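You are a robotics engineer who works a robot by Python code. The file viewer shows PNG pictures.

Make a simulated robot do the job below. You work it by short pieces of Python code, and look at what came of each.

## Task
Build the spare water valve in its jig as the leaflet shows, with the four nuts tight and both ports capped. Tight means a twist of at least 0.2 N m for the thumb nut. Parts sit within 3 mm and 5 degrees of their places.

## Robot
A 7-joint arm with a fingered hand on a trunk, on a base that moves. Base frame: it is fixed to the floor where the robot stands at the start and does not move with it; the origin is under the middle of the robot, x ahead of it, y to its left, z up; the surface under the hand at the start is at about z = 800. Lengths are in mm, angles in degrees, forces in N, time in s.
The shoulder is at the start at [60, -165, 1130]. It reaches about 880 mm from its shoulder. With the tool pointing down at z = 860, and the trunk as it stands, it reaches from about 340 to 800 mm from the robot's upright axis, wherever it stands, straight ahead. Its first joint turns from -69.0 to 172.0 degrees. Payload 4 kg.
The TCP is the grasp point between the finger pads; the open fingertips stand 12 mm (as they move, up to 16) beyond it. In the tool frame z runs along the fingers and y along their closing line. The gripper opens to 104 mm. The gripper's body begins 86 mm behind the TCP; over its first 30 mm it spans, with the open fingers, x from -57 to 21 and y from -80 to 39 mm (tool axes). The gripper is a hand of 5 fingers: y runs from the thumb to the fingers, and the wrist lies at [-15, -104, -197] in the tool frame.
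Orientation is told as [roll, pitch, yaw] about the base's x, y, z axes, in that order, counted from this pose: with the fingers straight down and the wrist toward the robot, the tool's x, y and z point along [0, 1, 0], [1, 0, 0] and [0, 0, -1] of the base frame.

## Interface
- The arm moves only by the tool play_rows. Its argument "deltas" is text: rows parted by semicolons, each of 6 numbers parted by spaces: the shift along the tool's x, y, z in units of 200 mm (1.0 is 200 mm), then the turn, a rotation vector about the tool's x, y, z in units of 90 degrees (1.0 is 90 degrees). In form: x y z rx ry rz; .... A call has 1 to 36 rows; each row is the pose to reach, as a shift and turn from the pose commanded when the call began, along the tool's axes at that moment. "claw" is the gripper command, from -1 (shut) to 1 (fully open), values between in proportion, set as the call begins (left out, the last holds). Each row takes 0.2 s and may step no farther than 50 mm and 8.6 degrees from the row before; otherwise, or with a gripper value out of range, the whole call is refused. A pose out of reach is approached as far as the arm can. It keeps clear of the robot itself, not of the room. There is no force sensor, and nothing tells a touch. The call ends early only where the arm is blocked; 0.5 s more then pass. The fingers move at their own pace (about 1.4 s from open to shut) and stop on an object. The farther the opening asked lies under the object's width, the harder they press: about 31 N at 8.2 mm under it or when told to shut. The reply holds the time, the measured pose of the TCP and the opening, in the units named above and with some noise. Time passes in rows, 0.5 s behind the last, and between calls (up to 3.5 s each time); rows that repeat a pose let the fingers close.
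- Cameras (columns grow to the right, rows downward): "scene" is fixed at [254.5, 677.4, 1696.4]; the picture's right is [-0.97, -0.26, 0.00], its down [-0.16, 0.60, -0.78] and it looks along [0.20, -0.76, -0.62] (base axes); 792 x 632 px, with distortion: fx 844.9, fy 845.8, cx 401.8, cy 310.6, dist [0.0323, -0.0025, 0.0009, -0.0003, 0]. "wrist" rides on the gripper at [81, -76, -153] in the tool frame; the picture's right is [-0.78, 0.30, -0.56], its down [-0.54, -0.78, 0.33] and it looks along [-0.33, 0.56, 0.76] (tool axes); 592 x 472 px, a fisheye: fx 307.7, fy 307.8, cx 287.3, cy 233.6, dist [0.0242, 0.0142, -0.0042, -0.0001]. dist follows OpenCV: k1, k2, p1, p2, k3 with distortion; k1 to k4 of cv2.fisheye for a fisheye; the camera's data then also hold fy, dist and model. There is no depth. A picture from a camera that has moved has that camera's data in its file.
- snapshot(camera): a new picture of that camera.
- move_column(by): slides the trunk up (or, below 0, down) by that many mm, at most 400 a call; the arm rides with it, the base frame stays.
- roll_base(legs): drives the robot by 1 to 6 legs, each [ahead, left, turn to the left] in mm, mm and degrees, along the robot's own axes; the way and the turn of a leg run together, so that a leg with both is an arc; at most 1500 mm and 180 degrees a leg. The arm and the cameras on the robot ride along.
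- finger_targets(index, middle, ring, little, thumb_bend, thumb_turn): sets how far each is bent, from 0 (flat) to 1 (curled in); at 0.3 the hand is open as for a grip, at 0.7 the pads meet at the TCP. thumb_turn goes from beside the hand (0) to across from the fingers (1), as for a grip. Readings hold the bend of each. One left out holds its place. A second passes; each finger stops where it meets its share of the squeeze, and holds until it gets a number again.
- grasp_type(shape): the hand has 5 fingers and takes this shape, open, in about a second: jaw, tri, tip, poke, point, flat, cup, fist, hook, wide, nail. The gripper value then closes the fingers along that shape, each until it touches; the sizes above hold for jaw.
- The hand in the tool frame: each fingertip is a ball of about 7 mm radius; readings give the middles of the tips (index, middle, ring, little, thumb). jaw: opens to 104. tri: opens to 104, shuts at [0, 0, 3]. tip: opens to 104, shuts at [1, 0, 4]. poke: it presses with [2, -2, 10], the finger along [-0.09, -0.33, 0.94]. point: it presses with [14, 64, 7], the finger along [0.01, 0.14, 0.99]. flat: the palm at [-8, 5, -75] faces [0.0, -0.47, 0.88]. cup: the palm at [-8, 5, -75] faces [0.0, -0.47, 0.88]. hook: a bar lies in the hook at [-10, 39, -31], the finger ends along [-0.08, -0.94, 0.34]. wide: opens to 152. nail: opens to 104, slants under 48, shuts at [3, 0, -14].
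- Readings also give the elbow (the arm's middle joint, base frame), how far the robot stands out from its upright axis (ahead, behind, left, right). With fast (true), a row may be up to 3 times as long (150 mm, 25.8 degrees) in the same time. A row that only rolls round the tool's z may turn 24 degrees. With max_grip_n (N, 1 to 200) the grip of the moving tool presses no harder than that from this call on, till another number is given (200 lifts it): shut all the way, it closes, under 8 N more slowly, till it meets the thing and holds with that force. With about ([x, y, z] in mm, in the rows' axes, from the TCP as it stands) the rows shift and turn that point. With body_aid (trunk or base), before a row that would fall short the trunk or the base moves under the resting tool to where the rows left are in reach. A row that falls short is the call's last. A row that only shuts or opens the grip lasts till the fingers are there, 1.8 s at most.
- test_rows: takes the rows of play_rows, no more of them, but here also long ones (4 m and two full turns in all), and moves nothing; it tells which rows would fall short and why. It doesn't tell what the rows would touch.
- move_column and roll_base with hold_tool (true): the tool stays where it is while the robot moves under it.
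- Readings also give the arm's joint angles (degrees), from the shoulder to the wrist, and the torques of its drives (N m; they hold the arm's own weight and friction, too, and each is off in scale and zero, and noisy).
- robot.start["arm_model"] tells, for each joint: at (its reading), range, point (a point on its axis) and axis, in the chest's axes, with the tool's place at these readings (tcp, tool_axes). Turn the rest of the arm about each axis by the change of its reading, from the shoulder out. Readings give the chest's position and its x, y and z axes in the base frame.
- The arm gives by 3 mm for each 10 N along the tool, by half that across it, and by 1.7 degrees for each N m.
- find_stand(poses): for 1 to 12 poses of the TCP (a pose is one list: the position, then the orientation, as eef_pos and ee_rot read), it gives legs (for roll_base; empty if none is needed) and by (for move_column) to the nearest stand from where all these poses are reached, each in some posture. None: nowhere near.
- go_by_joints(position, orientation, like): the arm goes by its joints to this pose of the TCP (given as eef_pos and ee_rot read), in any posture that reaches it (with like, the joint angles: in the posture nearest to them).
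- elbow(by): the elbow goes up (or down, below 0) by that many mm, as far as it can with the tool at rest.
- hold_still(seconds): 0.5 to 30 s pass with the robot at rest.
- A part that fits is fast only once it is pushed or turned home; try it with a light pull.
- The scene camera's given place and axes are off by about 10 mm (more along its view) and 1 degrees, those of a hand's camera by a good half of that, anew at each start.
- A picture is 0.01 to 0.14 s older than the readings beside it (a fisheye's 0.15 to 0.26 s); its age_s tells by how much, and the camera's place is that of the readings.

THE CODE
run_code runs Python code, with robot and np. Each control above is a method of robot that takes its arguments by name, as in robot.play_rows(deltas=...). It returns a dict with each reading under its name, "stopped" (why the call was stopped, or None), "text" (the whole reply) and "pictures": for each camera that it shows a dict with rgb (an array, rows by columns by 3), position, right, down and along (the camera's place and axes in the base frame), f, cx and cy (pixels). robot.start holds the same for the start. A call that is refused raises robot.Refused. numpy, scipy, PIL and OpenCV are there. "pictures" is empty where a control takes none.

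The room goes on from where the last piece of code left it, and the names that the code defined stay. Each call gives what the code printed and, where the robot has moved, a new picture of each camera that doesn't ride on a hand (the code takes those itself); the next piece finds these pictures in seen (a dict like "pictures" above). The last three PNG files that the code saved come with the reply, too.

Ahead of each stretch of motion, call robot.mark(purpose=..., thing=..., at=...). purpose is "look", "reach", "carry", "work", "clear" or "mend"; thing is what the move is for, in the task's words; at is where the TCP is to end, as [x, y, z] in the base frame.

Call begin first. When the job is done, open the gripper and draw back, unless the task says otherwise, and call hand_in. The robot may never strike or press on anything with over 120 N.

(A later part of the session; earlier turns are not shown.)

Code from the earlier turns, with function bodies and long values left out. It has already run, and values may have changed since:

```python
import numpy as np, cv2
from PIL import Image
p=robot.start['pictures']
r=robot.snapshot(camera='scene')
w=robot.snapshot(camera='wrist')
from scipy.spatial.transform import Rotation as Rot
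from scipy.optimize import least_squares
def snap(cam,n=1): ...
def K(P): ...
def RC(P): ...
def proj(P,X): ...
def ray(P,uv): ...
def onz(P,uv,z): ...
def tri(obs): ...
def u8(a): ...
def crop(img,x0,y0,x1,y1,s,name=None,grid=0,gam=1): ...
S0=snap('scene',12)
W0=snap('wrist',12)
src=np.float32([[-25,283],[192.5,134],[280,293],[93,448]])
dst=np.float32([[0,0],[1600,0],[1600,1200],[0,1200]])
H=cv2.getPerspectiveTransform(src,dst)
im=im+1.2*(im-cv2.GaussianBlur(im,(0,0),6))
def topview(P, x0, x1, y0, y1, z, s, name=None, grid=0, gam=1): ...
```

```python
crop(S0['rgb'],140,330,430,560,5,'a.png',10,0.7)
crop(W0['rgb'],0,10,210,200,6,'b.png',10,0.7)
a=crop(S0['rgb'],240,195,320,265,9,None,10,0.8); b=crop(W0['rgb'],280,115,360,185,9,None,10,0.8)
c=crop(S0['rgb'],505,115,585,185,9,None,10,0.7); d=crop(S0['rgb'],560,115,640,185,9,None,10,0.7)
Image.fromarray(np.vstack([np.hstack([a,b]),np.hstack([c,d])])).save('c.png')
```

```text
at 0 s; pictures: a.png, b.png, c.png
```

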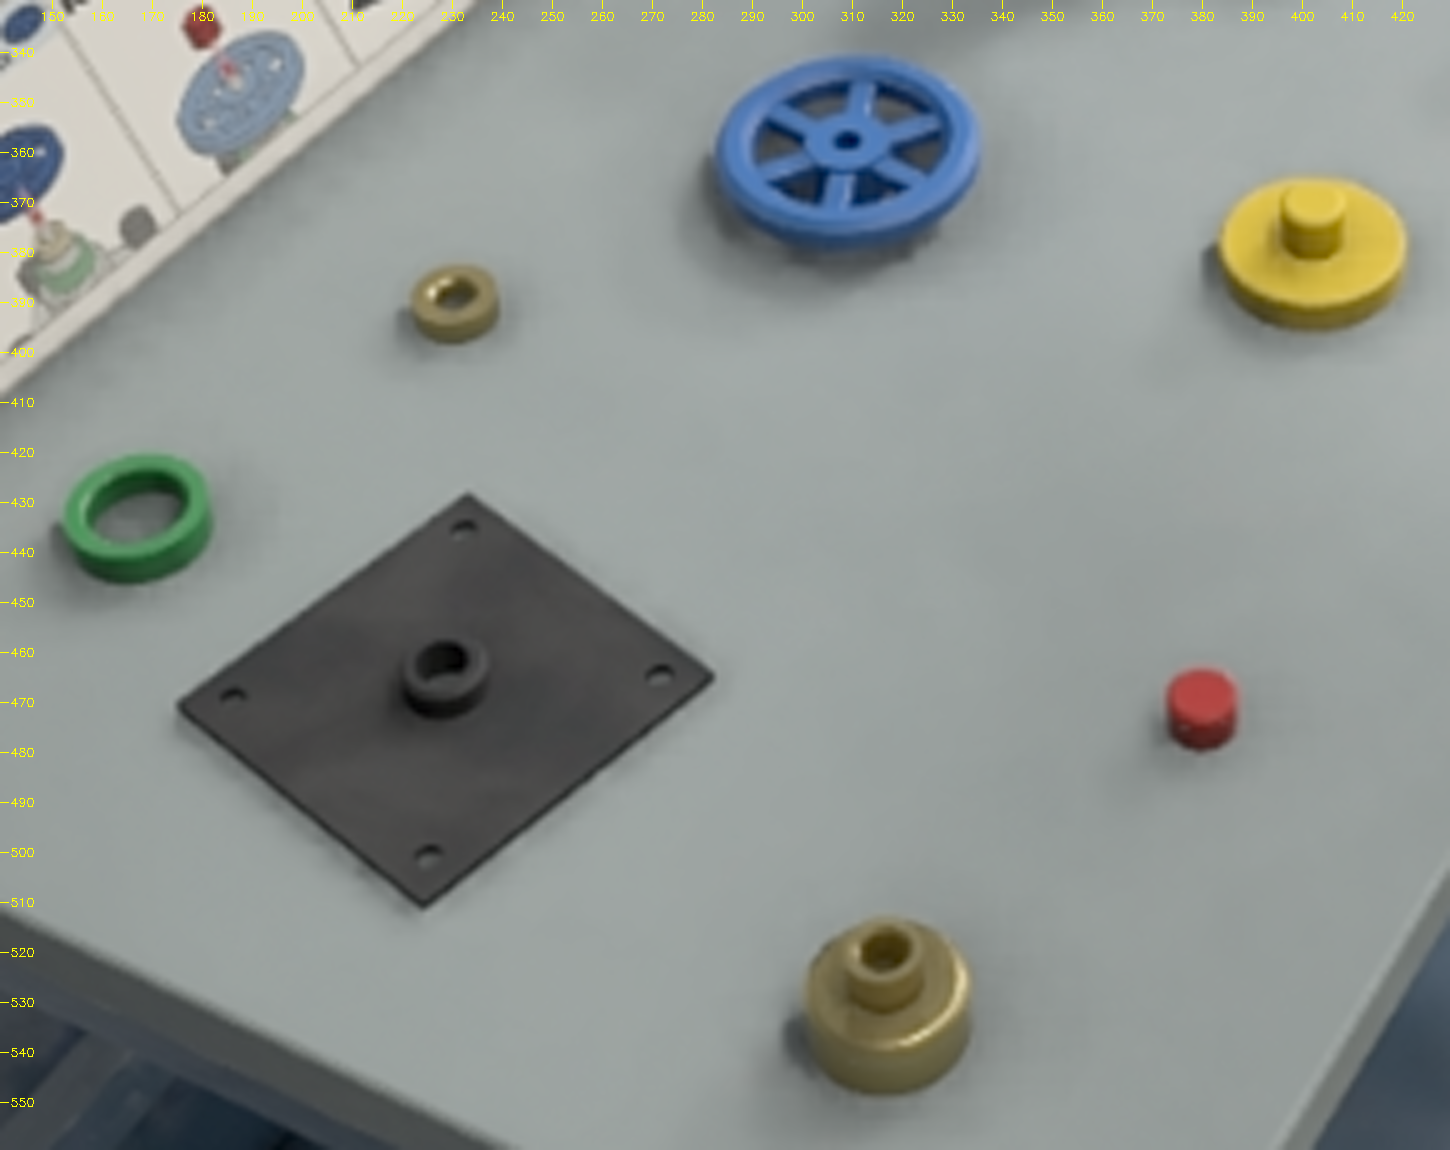

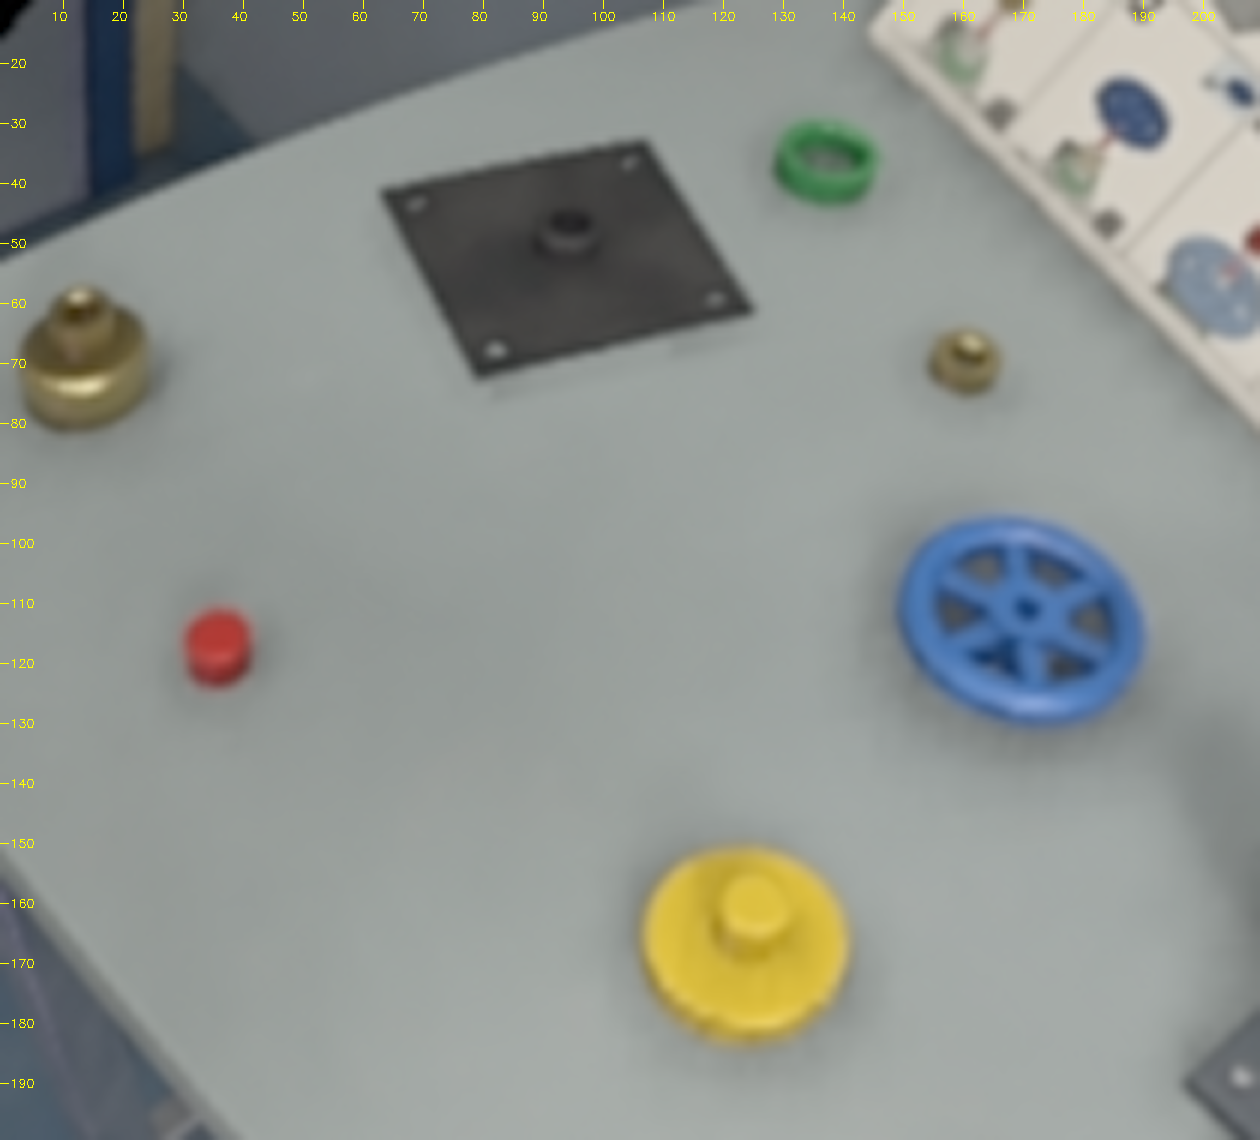

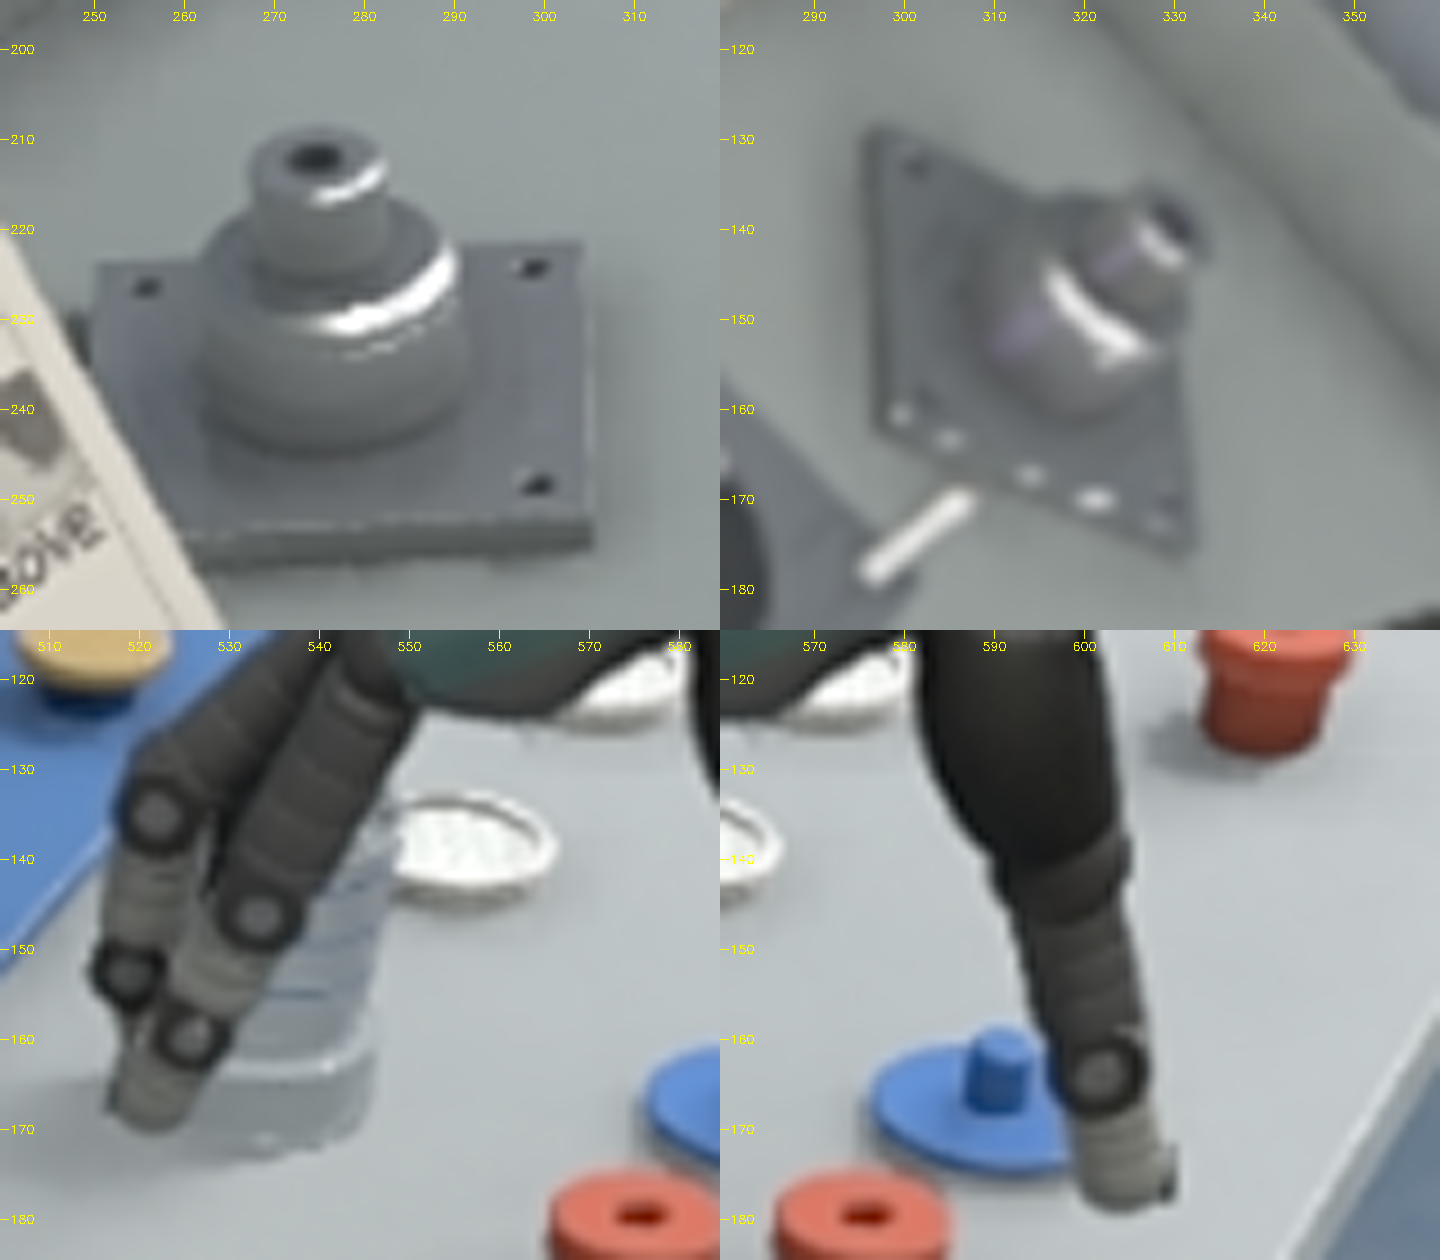

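```python
def blob(P,uv,r=2.5,sign=-1,sig=None):
    g=P['rgb'].mean(2); u,v=uv
    sig=sig or r*0.6
    f=cv2.GaussianBlur(g,(0,0),sig)-cv2.GaussianBlur(g,(0,0),sig*1.8)
    f*=sign
    x0,y0=int(round(u)),int(round(v)); R=2
    w=f[y0-R:y0+R+1,x0-R:x0+R+1]; j,i=np.unravel_index(np.argmax(w),w.shape); y0+=j-R;x0+=i-R
    n=f[y0-1:y0+2,x0-1:x0+2]
    gx=(n[1,2]-n[1,0])/2;gy=(n[2,1]-n[0,1])/2
    Hh=np.array([[n[1,2]+n[1,0]-2*n[1,1],(n[2,2]+n[0,0]-n[0,2]-n[2,0])/4],[0,n[2,1]+n[0,1]-2*n[1,1]]]);Hh[1,0]=Hh[0,1]
    d=-np.linalg.solve(Hh,[gx,gy]); return np.array([x0,y0])+d
V={'S0':S0,'W0':W0}; OBS={}
def ob(view,name,uv,sign=0,r=2,sd=None):
    q=blob(V[view],uv,r,sign) if sign else np.array(uv,float)
    if np.linalg.norm(q-uv)>1.8: print('moved',view,name,uv,q)
    OBS[(view,name)]=(q,sd or (0.2 if sign else 0.45))
for n,s,w in [('n1',(456.1,320.5),(179.7,232.3)),('n2',(476.6,299.2),(209.3,265.3)),('n3',(486.1,277.5),(243.3,288)),('n4',(502.9,255.7),(276.5,317.8)),
  ('w2',(499.5,313.2),(186.7,285)),('w3',(506.3,292.2),(220.5,304.7)),('w4',(524,275.7),(245.5,333.1)),('wh1',(439.3,232.9),(320.7,274.6)),('wheel',(309,357.5),(170.7,110.8)),('bon',(274.5,212),(329,139.5)),('bh1',(255.8,226.4),(301.5,132.8))]:
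    ob('S0',n,s,-1); ob('W0',n,w,-1)
for n,s,w in [('j1',(393.4,315.8),(206.6,189)),('j2',(425,278),(256.6,236))]:
    ob('S0',n,s,1,sd=.5); ob('W0',n,w,1,sd=.5)
for n,s,w in [('k1',(282.4,464.9),(78.7,72.6)),('k2',(224.1,511),(63,41)),('k3',(175,470.7),(107.3,32.7)),('k4',(233.1,428),(125.3,61.3)),
  ('t1',(435.5,337),(171.7,216)),('t2',(492,355.2),(130,258.2)),('jc1',(396.5,324.5),(197,190)),('jc2',(433,278),(255.8,244.5)),('whc',(432,234.8),(318.7,267.2)),
  ('red',(380,468.5),(36,115.5)),('capA',(402,370.3),(125.3,160.5)),('lf1',(280,293),(255.8,129)),('lf2',(93,448),(144.2,15.3)),
  ('s1t',(387.3,256.3),(248.2,160)),('s2t',(409.7,231.3),(286,197)),('s3t',(367.4,218.6),(306.8,169.8)),('s4t',(343.3,242.7),(273.7,136.3)),
  ('s1b',(387.3,272.6),(238.9,170.2)),('s2b',(409.7,247.3),(275,204.6)),('s3b',(368,235),(296,178.3)),('s4b',(344,259.4),(263.8,146.4)),('vc',(376.6,253.4),(269,174))]:
    ob('S0',n,s); ob('W0',n,w)
ZG=[['n1','n2','n3','n4'],['w2','w3','w4'],['j1','j2'],['k1','k2','k3','k4','whc'],['t1','t2'],['jc1','jc2'],['s1t','s2t','s3t','s4t'],['s1b','s2b','s3b','s4b','vc']]
XYG=[('s%dt'%i,'s%db'%i) for i in range(1,5)]
R0=np.array([[0,1,0],[1,0,0],[0,0,-1.]])
def Rof(rpy): return Rot.from_euler('xyz',rpy,degrees=True).as_matrix()@R0
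def rpyof(R): return Rot.from_matrix(R@R0.T).as_euler('xyz',degrees=True)
def rv(v): return Rot.from_rotvec(np.radians(v)).as_matrix()
def corr(P,c):
    Q=dict(P);R=RC(P);Q['position']=P['position']+R@c[:3];R=R@rv(c[3:6]);Q['right'],Q['down'],Q['along']=R.T;return Q
CAL={'S':np.zeros(6),'W':np.zeros(6)}; VC={}; LM={}
def cam(P):
    if isinstance(P,str):
        Q=cam(V[P]); return corr(Q,VC[P]) if P in VC else Q
    return corr(P,CAL['W' if P['model']=='fisheye' else 'S'])
FIX=[]  # (view, point in base frame, uv, sd)
st=robot.start;Rt=Rof(st['ee_rot']);pt=np.array(st['eef_pos'])
FIX+=[('S0',pt+Rt@st['fingertips'][0],(522.2,166),.8),('S0',pt+Rt@st['fingertips'][4],(604.2,174.5),.8)]
def BA(verbose=True,sv=(0.25,0.06)):
    names=sorted({n for v,n in OBS}); names=[n for n in names if sum(1 for v,m in OBS if m==n)>=2]
    wv=[v for v in V if V[v]['model']=='fisheye' and any(a==v for a,b in OBS)]
    for n in names:
        if n not in LM: LM[n]=tri([(cam(v),OBS[(v,m)][0]) for v,m in OBS if m==n])[0]
    ix={n:i for i,n in enumerate(names)}
    by={v:[n for n in names if (v,n) in OBS] for v in V}
    x0=np.r_[CAL['S'],CAL['W'],np.concatenate([VC.get(v,np.zeros(6)) for v in wv]),np.concatenate([LM[n] for n in names])]
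    def un(x): return x[:6],x[6:12],{v:x[12+6*i:18+6*i] for i,v in enumerate(wv)},x[12+6*len(wv):].reshape(-1,3)
    def f(x,det=False):
        s,w,vc,X=un(x);r=[s[:3]/[8,8,14],s[3:]/.8,w[:3]/4,w[3:]/.5];D={}
        for v in V:
            fx=[q for q in FIX if q[0]==v]
            if not by[v] and not fx: continue
            C=corr(V[v],w if V[v]['model']=='fisheye' else s)
            if v in vc: C=corr(C,vc[v]); r+=[vc[v][:3]/sv[0],vc[v][3:]/sv[1]]
            if by[v]:
                e=proj(C,X[[ix[n] for n in by[v]]])-np.array([OBS[(v,n)][0] for n in by[v]]); D[v]=e
                e=e/np.array([OBS[(v,n)][1] for n in by[v]])[:,None]; r.append((e/(1+(e/2)**2)**.25).ravel())
            for _,Y,uv,sd in fx:
                e=proj(C,Y)[0]-uv; r.append(e/sd)
                if det: print('fix',v,e)
        for g in ZG:
            z=X[[ix[n] for n in g if n in ix],2]
            if len(z)>1: r.append((z-z.mean())/.2)
        for a,b in XYG:
            if a in ix and b in ix: r.append((X[ix[a],:2]-X[ix[b],:2])/.1)
        return D if det else np.concatenate(r)
    o=least_squares(f,x0,method='lm'); s,w,vc,X=un(o.x)
    CAL['S'],CAL['W']=s,w; VC.update(vc); LM.update({n:X[ix[n]] for n in names})
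    sd=np.sqrt(np.diag(np.linalg.inv(o.jac.T@o.jac)))
    print('S',s,sd[:6],'\nW',w,sd[6:12],'cost',2*o.cost,'dof',len(o.fun)-len(x0))
    for v,e in f(o.x,True).items():
        print(v,'rms %.2f'%np.sqrt((e**2).mean()),VC.get(v,''),[(n,np.round(q,1).tolist()) for n,q in zip(by[v],e) if np.linalg.norm(q)>1])
    if verbose: print('; '.join('%s %s'%(n,np.round(LM[n],1).tolist()) for n in names)); print('sd',sd[12+6*len(wv):].reshape(-1,3).mean(0))
BA()
# arm model
AM=robot.start['arm_model']
def fk(q):
    R=np.eye(3);t=np.zeros(3);pts=[];axs=[]
    for i in range(7):
        a=np.array(AM['axis'][i]);a=a/np.linalg.norm(a);p=np.array(AM['point'][i])
        pts.append(R@p+t);axs.append(R@a)
        Ri=rv(a*(q[i]-AM['at'][i])); t=t+R@(p-Ri@p); R=R@Ri
    return R@AM['tcp']+t,R@np.array(AM['tool_axes']).T,np.array(pts),np.array(axs)
print(fk(st['joint angles'])[0])
C=cam('W0'); print('base front',onz(C,[(47,345),(40,400),(20,315)],250))
print('leg',onz(cam('S0'),[(522,500),(634,280)],0))
```

```text
S [ 3.46 -3.23 -5.07 -0.36  0.22 -0.53] [ 5.99  3.74 10.08  0.17  0.26  0.28] 
W [ 5.55 -2.35 -2.01  0.2   0.33  0.39] [2.52 2.78 2.76 0.26 0.27 0.26] cost 209.78838152133753 dof 74
fix S0 [-0.34 -0.22]
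fix S0 [ 0.3  -0.17]
S0 rms 0.16  []
W0 rms 2.19 [ 0.02 -0.01 -0.01  0.    0.    0.01] [('bh1', [18.3, -0.1])]
bh1 [847.6, -521.5, 838.5]; bon [814.7, -539.7, 864.3]; capA [489.2, -232.7, 825.6]; j1 [540.3, -370.7, 812.2]; j2 [516.2, -489.0, 812.2]; jc1 [531.9, -357.2, 806.7]; jc2 [503.9, -496.5, 806.7]; k1 [604.5, -29.0, 801.5]; k2 [649.2, 64.0, 801.5]; k3 [742.0, 19.4, 801.5]; k4 [698.1, -74.0, 801.5]; lf1 [751.0, -388.3, 803.6]; lf2 [870.9, 12.4, 801.1]; n1 [435.2, -368.8, 828.3]; n2 [414.0, -432.9, 828.3]; n3 [410.0, -497.5, 828.3]; n4 [393.2, -571.2, 828.3]; red [471.0, -51.1, 811.2]; s1b [558.5, -394.5, 880.9]; s1t [558.5, -394.5, 913.6]; s2b [542.2, -474.7, 880.9]; s2t [542.2, -474.7, 913.6]; s3b [621.9, -491.4, 880.9]; s3t [621.9, -491.4, 913.7]; s4b [638.9, -411.1, 880.9]; s4t [638.9, -411.1, 913.7]; t1 [462.8, -344.9, 806.2]; t2 [366.3, -324.9, 806.2]; vc [591.1, -442.3, 880.9]; w2 [371.4, -417.3, 819.2]; w3 [370.2, -477.4, 819.2]; w4 [348.2, -532.5, 819.2]; wh1 [527.8, -648.9, 801.8]; whc [540.4, -639.0, 801.5]; wheel [638.4, -230.2, 817.1]
sd [3.41 5.01 4.82]
[ 302.27 -416.01  -27.95]
base front [[ 163.35 -206.43  250.  ]
 [   8.81 -257.6   250.  ]
 [ 194.82  -91.71  250.  ]]
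leg [[  299.53  -714.21    -0.  ]
 [   79.47 -1733.58     0.  ]]
at 0 s; pictures: none, as the robot has not moved
```

```python
del OBS[('W0','bh1')]; BA(False)
st_=np.array([LM['s%db'%i] for i in range(1,5)]); vc=st_.mean(0)
def vframe():
    global vc,vang,vu,vv
    s=np.array([LM['s%db'%i] for i in range(1,5)]); vc=s.mean(0)
    a=(s[3]-s[0]+s[2]-s[1]); b=(s[0]-s[1]+s[3]-s[2]); vang=np.degrees(np.arctan2(a[1]-b[0],a[0]+b[1]))
    vv=np.array([np.cos(np.radians(vang)),np.sin(np.radians(vang)),0]);vu=np.array([-vv[1],vv[0],0]); print('vc',vc,'ang',vang,np.linalg.norm(a)/2,np.linalg.norm(b)/2)
vframe()
def onplane(P,uv,p0,n):
    d=ray(P,uv); t=((p0-P['position'])@n)/(d@n); return P['position']+d*t[:,None]
C=cam('S0'); pc=onplane(C,(347.2,301),vc,vv)[0]; print('port',pc,(pc-vc)@vu)
Z=np.array([0,0,1.])
def circ(c,r,n=(0,0,1),k=48):
    n=np.array(n,float);n/=np.linalg.norm(n);a=np.cross(n,[1,0,0] if abs(n[0])<.9 else [0,1,0]);a/=np.linalg.norm(a);b=np.cross(n,a)
    t=np.linspace(0,2*np.pi,k+1)[:,None]; return np.array(c)+r*(np.cos(t)*a+np.sin(t)*b)
def over(P,curves,box=None,s=None,name=None,gam=.8,pad=8,size=600,grid=10,dots=True):
    U=[proj(P,c) for c in curves]
    if box is None:
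        A=np.vstack(U);m=(A.min(0)+A.max(0))/2;h=int((A.max(0)-A.min(0)).max()/2+pad)
        x0=int(np.clip(m[0]-h,0,P['rgb'].shape[1]-2*h));y0=int(np.clip(m[1]-h,0,P['rgb'].shape[0]-2*h));box=(max(x0,0),max(y0,0),max(x0,0)+2*h,max(y0,0)+2*h)
    s=s or size/(box[2]-box[0])
    im=crop(P['rgb'],*box,s,None,grid,gam)
    cols=[(255,0,0),(0,255,0),(255,0,255),(0,255,255),(255,128,0)]
    for i,u in enumerate(U):
        q=(u-box[:2]+.5)*s-.5
        if len(q)==1: cv2.drawMarker(im,tuple(np.round(q[0]).astype(int).tolist()),cols[i%5],cv2.MARKER_CROSS,9,1)
        elif dots:
            for a in q: cv2.circle(im,tuple(np.round(a*16).astype(int).tolist()),16,cols[i%5],-1,cv2.LINE_AA,4)
        else: cv2.polylines(im,[np.round(q*16).astype(np.int32)],False,cols[i%5],1,cv2.LINE_AA,4)
    if name: Image.fromarray(im).save(name)
    return im
def tile(ims,name,nc=3):
    h=max(i.shape[0] for i in ims);w=max(i.shape[1] for i in ims);nr=(len(ims)+nc-1)//nc
    o=np.zeros((h*nr,w*min(nc,len(ims)),3),np.uint8)
    for k,i in enumerate(ims): o[k//nc*h:k//nc*h+i.shape[0],k%nc*w:k%nc*w+i.shape[1]]=i
    Image.fromarray(o).save(name)
def stack(c,L,n=Z): return [circ(np.array(c)+np.array(n)*h,r,n,32) for h,r in L]
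cA=np.r_[LM['capA'][:2],800]; cB=onz(C,(379.6,203),LM['capA'][2])[0]; print(cA,cB); cB[2]=800
comp=onz(C,(316.2,519.2),833)[0]; print(comp); comp[2]=800
sp=onz(C,(526,255),806)[0]; print(sp); sp[2]=800
wp=onz(C,(465.2,225.5),802)[0];print(wp); wp[2]=800
capL=[(0,28),(11,28),(11,9),(26,9)]
ims=[over(C,stack(cA,capL),size=480),over(C,stack(pc,[(0,25),(0,17),(-8,25)],vu),size=480),over(C,stack(comp,[(0,20),(22,20),(22,9.5),(33,9.5),(33,5.5)]),size=480),
 over(C,stack(sp,[(6,10),(34,10),(60,5.5),(90,4)]),size=480),over(C,stack(np.r_[LM['bon'][:2],800],[(8,26),(42,26),(42,14),(64,14),(64,5.5)]),size=480),over(C,stack(wp,[(2,6),(15,6)]),size=480)]
tile(ims,'a.png')
```

```text
S [ 3.73 -2.05 -4.33 -0.29  0.21 -0.48] [ 5.99  3.72 10.07  0.17  0.26  0.28] 
W [ 6.6  -3.03 -2.18  0.15  0.26  0.39] [2.52 2.77 2.76 0.26 0.27 0.26] cost 23.72400401564419 dof 73
fix S0 [-0.38 -0.2 ]
fix S0 [ 0.3  -0.24]
S0 rms 0.16  []
W0 rms 0.16 [ 0.03 -0.01 -0.01  0.    0.    0.01] []
vc [ 590.36 -443.01  881.45] ang -11.786050162319068 81.6629392094388 81.92751307690102
port [ 611.51 -341.69  851.16] 103.51076033089994
[ 489.35 -232.71  800.  ] [ 657.41 -684.18  826.11]
[519.53  66.12 833.  ]
[ 356.59 -615.94  806.  ]
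[ 485.78 -688.31  802.  ]
at 0 s; pictures: a.png
```

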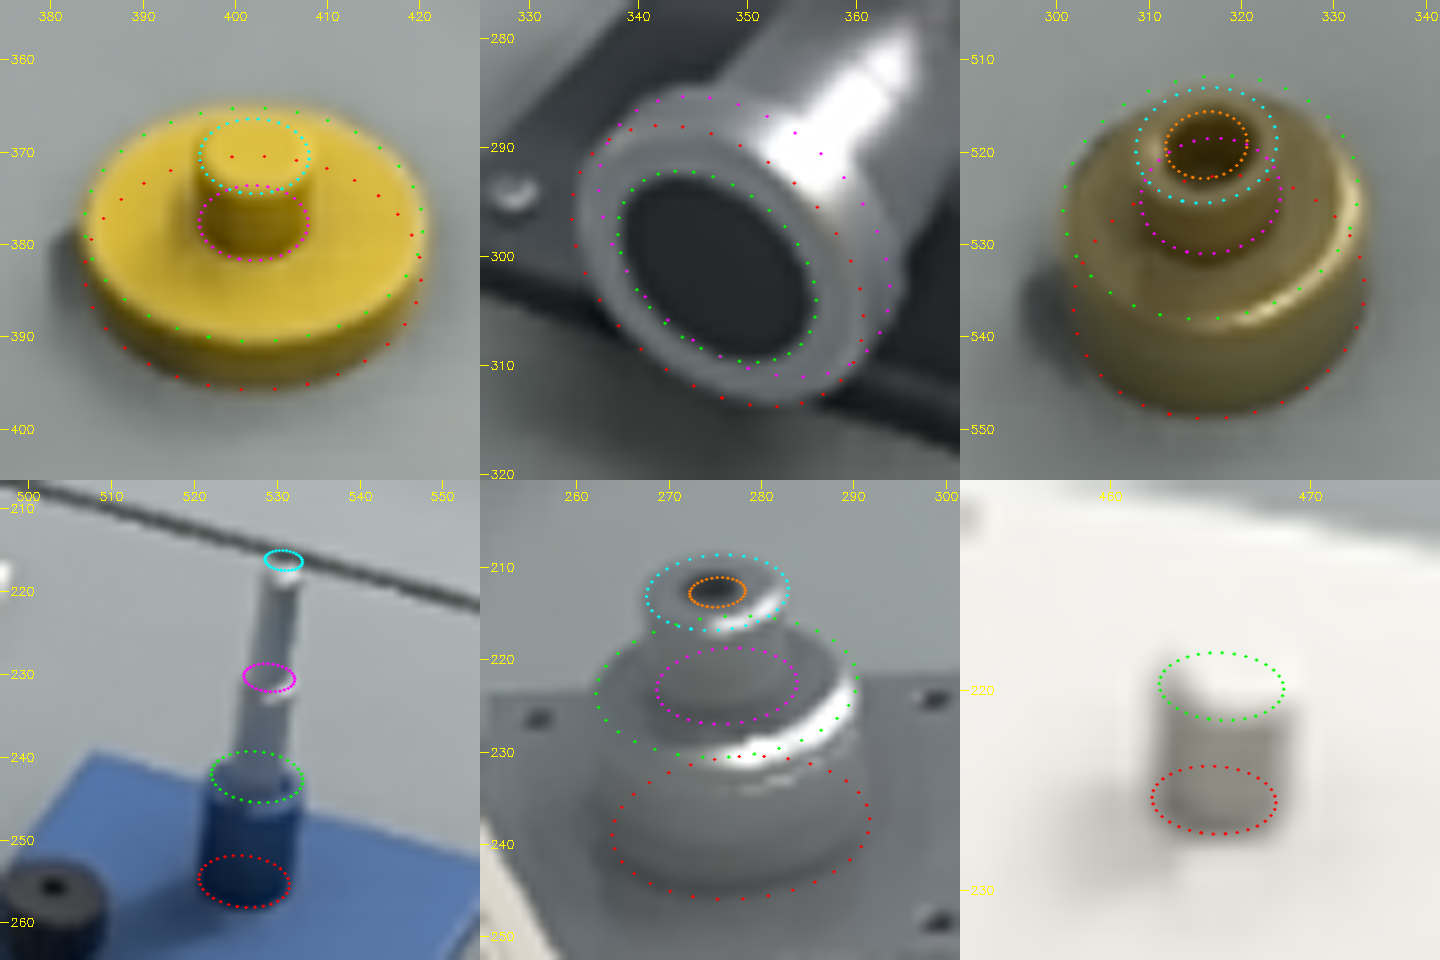

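```python
LO=np.array(AM['range'])[:,0];HI=np.array(AM['range'])[:,1]
def ik(p,R,q0,base=(0,0,0),h=1130,it=60,qpref=None):
    Rb=rv([0,0,base[2]]);p=Rb.T@(np.array(p,float)-[base[0],base[1],h]);R=Rb.T@R;q=np.array(q0,float)
    for k in range(it):
        t,Rr,pts,ax=fk(q);e=np.r_[(p-t)/300,Rot.from_matrix(R@Rr.T).as_rotvec()]
        J=np.vstack([np.cross(ax,t-pts).T/300,ax.T]);Jp=J.T@np.linalg.inv(J@J.T+2e-3*np.eye(6))
        m=(q-(LO+HI)/2)/((HI-LO)/2);g=-0.3*m**5 if k<it-12 else 0*m
        N=np.eye(7)-np.linalg.pinv(J)@J
        d=np.degrees(Jp@e+N@g);d*=min(1,15/np.abs(d).max()) if np.abs(d).max()>0 else 1
        q=np.clip(q+d,LO,HI)
    t,Rr,pts,ax=fk(q)
    return q,np.linalg.norm(p-t),np.degrees(np.linalg.norm(Rot.from_matrix(R@Rr.T).as_rotvec())),Rb@pts[3]+[base[0],base[1],h]
def Ry(yaw,roll=0,pitch=0): return Rof([roll,pitch,yaw])
keys={'capA':([489,-233,820],Ry(0,20)),'portL':(pc+12*vu,rv(vu*20)@Ry(vang,-70)),'capB':([657,-684,820],Ry(-35,-26)),'portR':(2*np.r_[vc[:2],851]-pc-12*vu,Ry(vang,64)),
'white':([486,-688,810],Ry(-12)),'black':([673,-5,810],Ry(-26)),'black2':([673,-5,810],Ry(20)),'comp':([520,66,825],Ry(20)),'spin':([357,-616,875],Ry(-20)),'bon':([815,-540,855],Ry(-20)),
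'w1':([393,-370,815],Ry(60)),'w1b':([393,-370,815],Ry(-12)),'w2':([371,-417,818],Ry(-100)),'w2b':([371,-417,818],Ry(78)),'w4':([348,-532,818],Ry(-100)),'n1':([435,-369,822],Ry(-12)),'green':([783,-40,808],Ry(10)),'wheel':([638,-230,812],Ry(0)),'top':([590,-443,990],Ry(-12)),
's1a':([558,-394,912],Ry(-100)),'s1b':([558,-394,912],Ry(70)),'s3a':([622,-491,912],Ry(-100)),'s3b':([622,-491,912],Ry(70)),'s4a':([639,-411,912],Ry(-100)),'s4b':([639,-411,912],Ry(90))}
q00=[20,50,50,90,60,-70,10]
for base,h in [((0,0,0),1130),((90,-110,-12),1200),((70,-160,-12),1200)]:
    print(base,h)
    for k,(p,R) in keys.items():
        q,e,a,el=ik(p,R,q00,base,h); print('  ',k,np.round(q).astype(int).tolist(),'ERR %.0f %.0f'%(e,a) if e>1 or a>.5 else '',np.round(el).astype(int).tolist())
r=robot.snapshot(camera='wrist'); print([k for k in r])
```

```text
(0, 0, 0) 1130
   capA [4, 53, -6, 116, 56, -64, 32]  [95, -431, 927]
   portL [41, 16, -27, 75, -33, -98, -19]  [288, -244, 892]
   capB [76, 36, -20, 2, -1, -43, 4] ERR 32 2 [336, -353, 1081]
   portR [58, 53, 9, 2, 87, -88, -33] ERR 35 0 [243, -433, 1042]
   white [27, 60, 9, 46, 64, -64, -34]  [152, -457, 992]
   black [56, 8, -54, 71, 12, -90, 69]  [346, -192, 950]
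   black2 [54, 18, -51, 76, 36, -68, 22]  [333, -251, 950]
   comp [52, 22, -65, 108, 30, -83, 50]  [319, -275, 942]
   spin [-21, 53, 53, 94, 59, -78, -7]  [0, -442, 948]
   bon [71, 33, -28, 21, 37, -49, -2] ERR 74 6 [340, -338, 1056]
   w1 [-18, 64, 19, 103, 98, -75, -59]  [34, -470, 991]
   w1b [-24, 47, 26, 128, 40, -75, 24]  [-14, -416, 918]
   w2 [25, -13, 40, 119, -58, -98, 34]  [216, -100, 834]
   w2b [-18, 71, 17, 92, 109, -84, -84]  [46, -485, 1027]
   w4 [34, -3, 58, 110, -52, -89, 22]  [261, -164, 856]
   n1 [-16, 58, 15, 122, 42, -71, 33]  [28, -452, 958]
   green [67, 4, -47, 35, 37, -55, 13]  [378, -173, 1012]
   wheel [40, 39, -33, 90, 36, -72, 26]  [247, -367, 936]
   top [61, 69, -41, 86, 64, -76, 22]  [185, -473, 1079]
   s1a [57, -12, 40, 84, -76, -97, 46]  [348, -103, 959]
   s1b [63, 61, -48, 63, 106, -89, -72]  [222, -452, 1063]
   s3a [62, 14, 22, 53, -50, -99, 61]  [359, -248, 995]
   s3b [87, 40, -29, 3, 65, -100, -106] ERR 29 2 [328, -369, 1134]
   s4a [64, 0, 33, 56, -67, -98, 62]  [373, -170, 999]
   s4b [81, 36, -33, 17, 72, -109, -109] ERR 29 2 [340, -351, 1102]
(90, -110, -12) 1200
   capA [2, 30, -26, 126, 28, -69, 34]  [109, -448, 905]
   portL [26, -9, -31, 77, -57, -97, -17]  [287, -252, 908]
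   capB [45, 28, -21, 54, -1, -67, 19]  [304, -479, 1000]
   portR [22, 35, 12, 55, 96, -79, -14]  [190, -501, 954]
   white [4, 48, 11, 84, 55, -61, -14]  [96, -537, 979]
   black [54, -13, -77, 63, 13, -88, 86]  [397, -241, 1014]
   black2 [52, -1, -72, 74, 26, -65, 40]  [385, -309, 996]
   comp [38, -5, -76, 97, 8, -85, 51]  [332, -278, 938]
   spin [-25, 39, 40, 119, 50, -76, 0]  [-24, -478, 961]
   bon [71, 12, -25, 13, 27, -46, 2]  [416, -409, 1108]
   w1 [-8, 59, -11, 121, 80, -63, -46]  [48, -563, 1024]
   w1b [-23, 29, -2, 139, 13, -76, 23]  [-13, -419, 918]
   w2 [-7, -14, 3, 129, -53, -106, 60]  [112, -199, 870]
   w2b [-6, 67, -12, 114, 97, -68, -72]  [54, -586, 1066]
   w4 [-1, -8, 24, 126, -39, -100, 48]  [134, -247, 862]
   n1 [-11, 34, -10, 134, 14, -79, 30]  [40, -457, 920]
   green [63, -12, -72, 39, 35, -51, 36]  [421, -251, 1055]
   wheel [32, 19, -45, 98, 16, -76, 35]  [274, -416, 932]
   top [58, 60, -53, 112, 53, -78, 45]  [215, -593, 1114]
   s1a [29, -21, 4, 100, -65, -113, 59]  [309, -201, 932]
   s1b [49, 53, -47, 93, 97, -76, -54]  [227, -573, 1070]
   s3a [43, -13, 16, 81, -60, -103, 59]  [365, -260, 971]
   s3b [61, 46, -51, 62, 100, -84, -74]  [283, -554, 1091]
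   s4a [42, -17, 8, 79, -60, -109, 67]  [362, -232, 972]
   s4b [68, 37, -62, 58, 105, -89, -85]  [333, -522, 1104]
(70, -160, -12) 1200
   capA [9, 25, -34, 123, 21, -72, 40]  [128, -475, 895]
   portL [33, -12, -39, 66, -52, -101, -10]  [300, -288, 932]
   capB [46, 25, -24, 56, -4, -72, 23]  [297, -510, 995]
   portR [19, 31, 11, 65, 93, -74, -9]  [165, -530, 935]
   white [4, 46, 6, 91, 49, -62, -4]  [79, -580, 970]
   black [60, -23, -82, 44, 19, -81, 88] ERR 22 2 [385, -237, 1049]
   black2 [57, -10, -77, 61, 29, -60, 42]  [386, -310, 1026]
   comp [46, -12, -82, 86, 14, -81, 57]  [347, -290, 975]
   spin [-25, 40, 32, 126, 44, -75, 11]  [-42, -534, 965]
   bon [74, 6, -20, 7, 17, -43, 6]  [412, -427, 1124]
   w1 [2, 55, -23, 123, 71, -64, -37]  [63, -602, 999]
   w1b [-15, 26, -15, 138, 3, -82, 29]  [3, -457, 899]
   w2 [-7, -17, -6, 126, -58, -109, 66]  [98, -230, 875]
   w2b [5, 63, -24, 117, 90, -68, -63]  [63, -629, 1042]
   w4 [-2, -10, 14, 127, -45, -103, 54]  [111, -277, 865]
   n1 [-5, 28, -20, 133, 6, -85, 33]  [57, -478, 896]
   green [67, -23, -63, 8, 33, -41, 26] ERR 106 7 [405, -243, 1090]
   wheel [38, 14, -52, 92, 14, -76, 41]  [289, -441, 944]
   top [66, 53, -62, 112, 50, -80, 53]  [237, -628, 1121]
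   s1a [30, -23, -1, 95, -66, -115, 65] ERR 4 1 [294, -237, 940]
   s1b [52, 47, -51, 94, 93, -74, -48]  [238, -606, 1063]
   s3a [44, -15, 11, 77, -59, -107, 65]  [348, -295, 976]
   s3b [61, 42, -52, 65, 98, -82, -68]  [281, -590, 1084]
   s4a [44, -19, 2, 73, -57, -112, 75]  [350, -271, 983]
   s4b [68, 32, -62, 58, 103, -87, -81]  [335, -548, 1099]
['stopped', 'text', 'taken', 'pictures']
at 0 s; pictures: none, as the robot has not moved
```

```python
from scipy.spatial.transform import Slerp
from scipy.interpolate import CubicSpline
class G: pass
G.r=robot.start; G.cp=np.array(robot.start['eef_pos']); G.cR=Rof(robot.start['ee_rot']); G.log=[]
def pose(r=None):
    r=r or G.r; return np.array(r['eef_pos'],float),Rof(r['ee_rot'])
def rep(r,full=False):
    G.r=r; G.log.append({k:v for k,v in r.items() if k not in('pictures','text')})
    p,R=pose(); e=np.degrees(Rot.from_matrix(R@G.cR.T).as_rotvec())
    print('t',r['time_s'],'pos',r['eef_pos'],'rot',r['ee_rot'],'w',r['gripper_width'],'| meas-cmd',np.round(p-G.cp,1),np.round(e,1),'| q',np.round(r['joint angles']).astype(int).tolist(),('STOP '+str(r['stopped'])) if r['stopped'] else '')
    if full: print('   tips',r['fingertips'],'bend',r['bend'],'tq',r['joint torques'])
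    if r['stopped']: print(r['text'])
    return r
def sync(): G.cp,G.cR=pose()
def rows_of(poses):
    out=[]
    for p,R in poses:
        d=G.cR.T@(p-G.cp)/200; w=np.degrees(Rot.from_matrix(G.cR.T@R).as_rotvec())/90
        out.append(' '.join('%.5f'%x for x in np.r_[d,w]))
    return '; '.join(out)
def path(wps,v=40,w=7.5,ease=True,start=None):
    p0,R0_=start or (G.cp,G.cR)
    P=[p0]+[np.array(a,float) for a,b in wps]; Rs=[R0_]
    for a,b in wps: Rs.append(Rs[-1] if b is None else b)
    L=[max(np.linalg.norm(P[i+1]-P[i])/v,np.degrees(Rot.from_matrix(Rs[i].T@Rs[i+1]).magnitude())/w,1e-3) for i in range(len(P)-1)]
    T=np.r_[0,np.cumsum(L)]; sl=Slerp(T,Rot.from_matrix(np.array(Rs)))
    if ease and T[-1]>2:
        n=int(np.ceil(T[-1]+1.3)); sp=np.ones(n); sp[0]=.55; sp[-1]=.35; sp[-2]=.8
    else: n=int(np.ceil(T[-1]-1e-6)); sp=np.ones(n)
    t=np.minimum(np.cumsum(sp)/sp.sum()*T[-1],T[-1]); P=np.array(P)
    pp=np.stack([np.interp(t,T,P[:,k]) for k in range(3)],1)
    return list(zip(pp,sl(t).as_matrix()))
def play(poses,full=False,**kw):
    for i in range(0,len(poses),36):
        ch=poses[i:i+36]; r=robot.play_rows(deltas=rows_of(ch),**kw); G.cp,G.cR=ch[-1]
        rep(r,full)
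        if r['stopped']: sync(); raise RuntimeError('stopped')
    return r
def test(poses): print(robot.test_rows(deltas=rows_of(poses[:36]))['text'][:700])
def go(wps,v=40,w=7.5,ease=True,hold=0,**kw):
    ps=path(wps,v,w,ease); return play(ps+[ps[-1]]*hold,**kw)
def claw(mm): return float(np.clip(mm/52-1,-1,1))
def mark(purpose,thing,at): robot.mark(purpose=purpose,thing=thing,at=[float(round(x,1)) for x in at])
mark('reach','left port cap',cA+[0,0,20])
r=rep(robot.grasp_type(shape='tri'),True)
S=snap('scene',6);W=snap('wrist',4)
tile([crop(S['rgb'],500,40,660,200,4.5,None,0,.7),crop(W['rgb'],220,140,520,440,2.4,None,0,.7)],'a.png')
print(W['position'],W['along'])
```

```text
t 0.9 pos [302.3, -425.5, 1097.9] rot [0.2, 0.0, 0.0] w 102.2 | meas-cmd [-1.6 -0.9 -0.7] [-0.   0.1 -0. ] | q [-11, 68, 70, 124, 88, -114, 14] 
   tips [[8.4, 58.0, 2.6], [-8.0, 59.1, 4.1], [-24.5, -7.4, -49.3], [-35.3, -9.8, -54.5], [-0.8, -59.3, 1.9]] bend [0.31, 0.3, 0.92, 0.92, 0.3, 0.97] tq [3.59, 14.71, 3.89, 0.1, -0.18, 0.7, -0.04]
[ 227.3 -343.5 1251.9] [ 0.55 -0.33 -0.76]
at 1 s; pictures: scene, a.png
```

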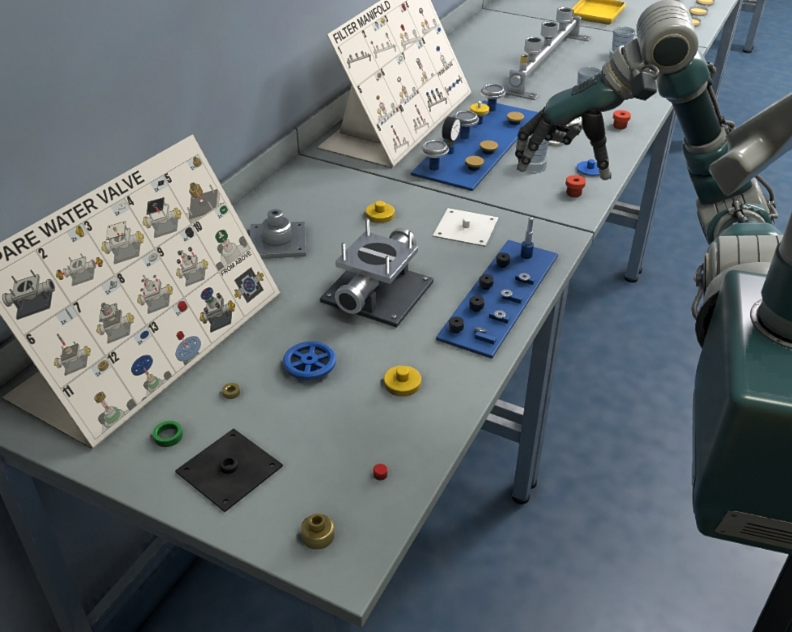

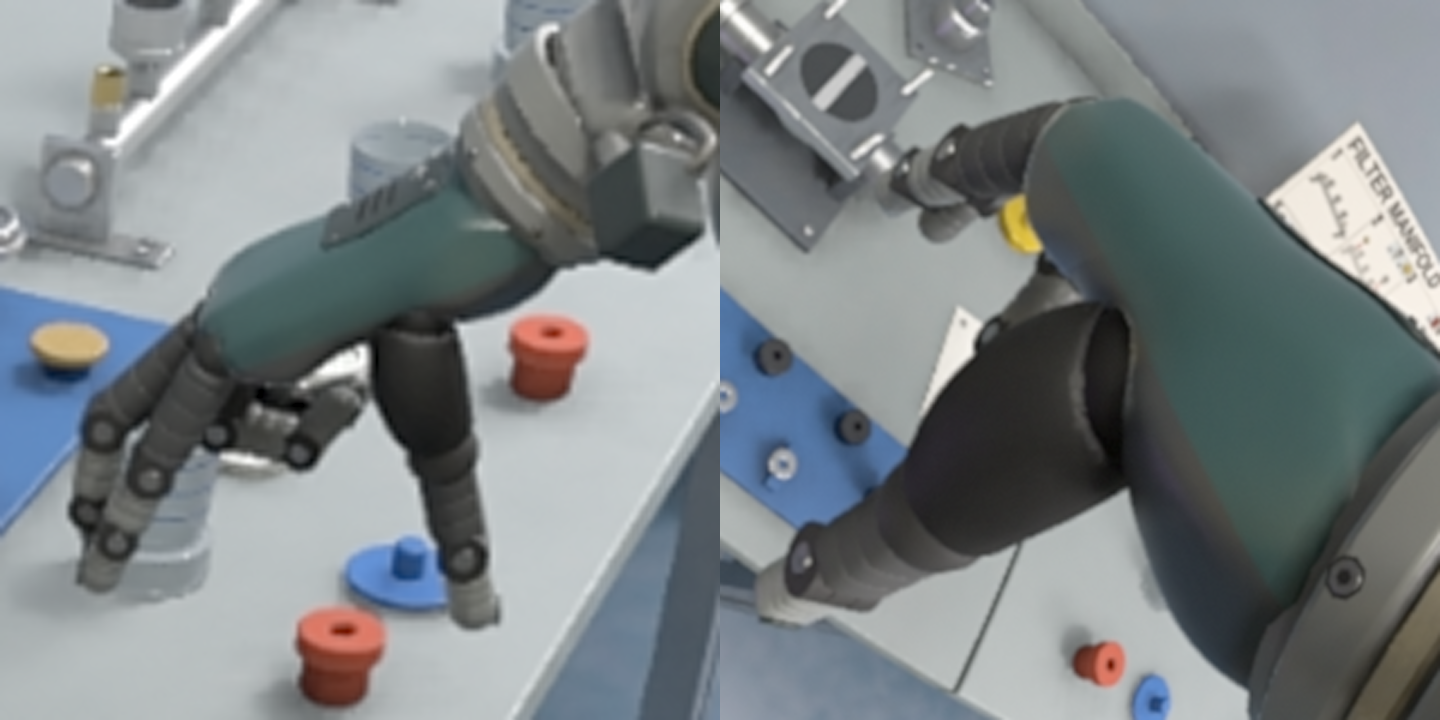

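```python
def Rport(side,a,phi):
    n=side*vu; y=-Z*np.cos(np.radians(phi))+vv*np.sin(np.radians(phi)); x0=np.cross(y,-n)
    ca,sa=np.cos(np.radians(a)),np.sin(np.radians(a)); return np.stack([x0*ca+n*sa,y,-n*ca+x0*sa],1)
for phi in (30,45,55,70):
    for d in (12,60):
        q,e,a,el=ik(pc+d*vu,Rport(1,15,phi),q00); print(phi,d,np.round(q),round(e,1),np.round(el))
RA=Ry(-12,15); print(RA.T@Z)
tA=cA+[0,0,25]
mark('reach','left port cap',tA)
ps=path([(tA+[-25,-30,130],RA),(tA+[0,0,55],RA)],v=45)
test(ps)
play(ps,True,claw=claw(42))
G.cams=[]
def wsnap(name=None,n=4):
    P=snap('wrist',n); P['r']={k:v for k,v in G.r.items() if k not in('pictures','text')}; P['cmd']=(G.cp.copy(),G.cR.copy()); G.cams.append({k:v for k,v in P.items() if k!='rgb'})
    if name: V[name]=P
    return P
W=wsnap('W1'); 
def showlm(view,name='a.png',s=2.5,box=(0,0,592,472)):
    C=cam(view); im=crop(C['rgb'],*box,s,None,20,.8)
    for n,X in LM.items():
        q=(proj(C,X)[0]-box[:2]+.5)*s
        if 0<q[0]<im.shape[1] and 0<q[1]<im.shape[0]:
            cv2.circle(im,(int(q[0]),int(q[1])),2,(255,0,0),-1); cv2.putText(im,n,(int(q[0])+5,int(q[1])-5),0,.4,(255,0,0),1)
    Image.fromarray(im).save(name)
showlm('W1')
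```

```text
30 12 [  76.   22.  -93.   49.   42. -103.  -21.] 0.0 [ 372. -272. 1054.]
30 60 [  76.   15.  -92.   42.   42. -104.  -21.] 0.0 [ 383. -230. 1052.]
45 12 [  71.   28.  -83.   61.   26. -105.  -10.] 0.0 [ 353. -301. 1031.]
45 60 [  73.   21.  -87.   56.   30. -105.   -8.] 0.0 [ 370. -263. 1037.]
55 12 [  57.   26.  -60.   68.    0. -106.  -13.] 0.0 [ 327. -297.  971.]
55 60 [  61.   21.  -65.   63.    3. -108.  -10.] 0.0 [ 347. -265.  981.]
70 12 [ 38.  12. -22.  74. -43. -94. -24.] 0.0 [ 279. -223.  878.]
70 60 [ 40.   6. -24.  70. -46. -96. -22.] 0.0 [ 292. -191.  884.]
[ 0.26  0.   -0.97]
every row is in reach
fingertips at the last pose, as now bent (base frame): [[546.0, -236.0, 879.0], [544.0, -252.0, 873.0], [473.0, -267.0, 921.0], [468.0, -278.0, 923.0], [430.0, -220.0, 878.0]]
t 3.9 pos [488.8, -231.7, 880.8] rot [14.8, 0.2, -12.4] w 42.5 | meas-cmd [-0.5  1.   0.8] [-0.2  0.2 -0.4] | q [-47, 112, 27, 126, 48, -41, 94] 
   tips [[8.0, 28.2, 4.1], [-8.6, 27.9, 3.9], [-25.6, -7.5, -56.2], [-35.5, -8.5, -62.6], [0.1, -29.5, 2.9]] bend [0.54, 0.54, 0.95, 0.96, 0.54, 1.0] tq [10.64, 7.66, 6.94, 0.0, -0.51, 0.06, 0.04]
at 4 s; pictures: scene, a.png
```

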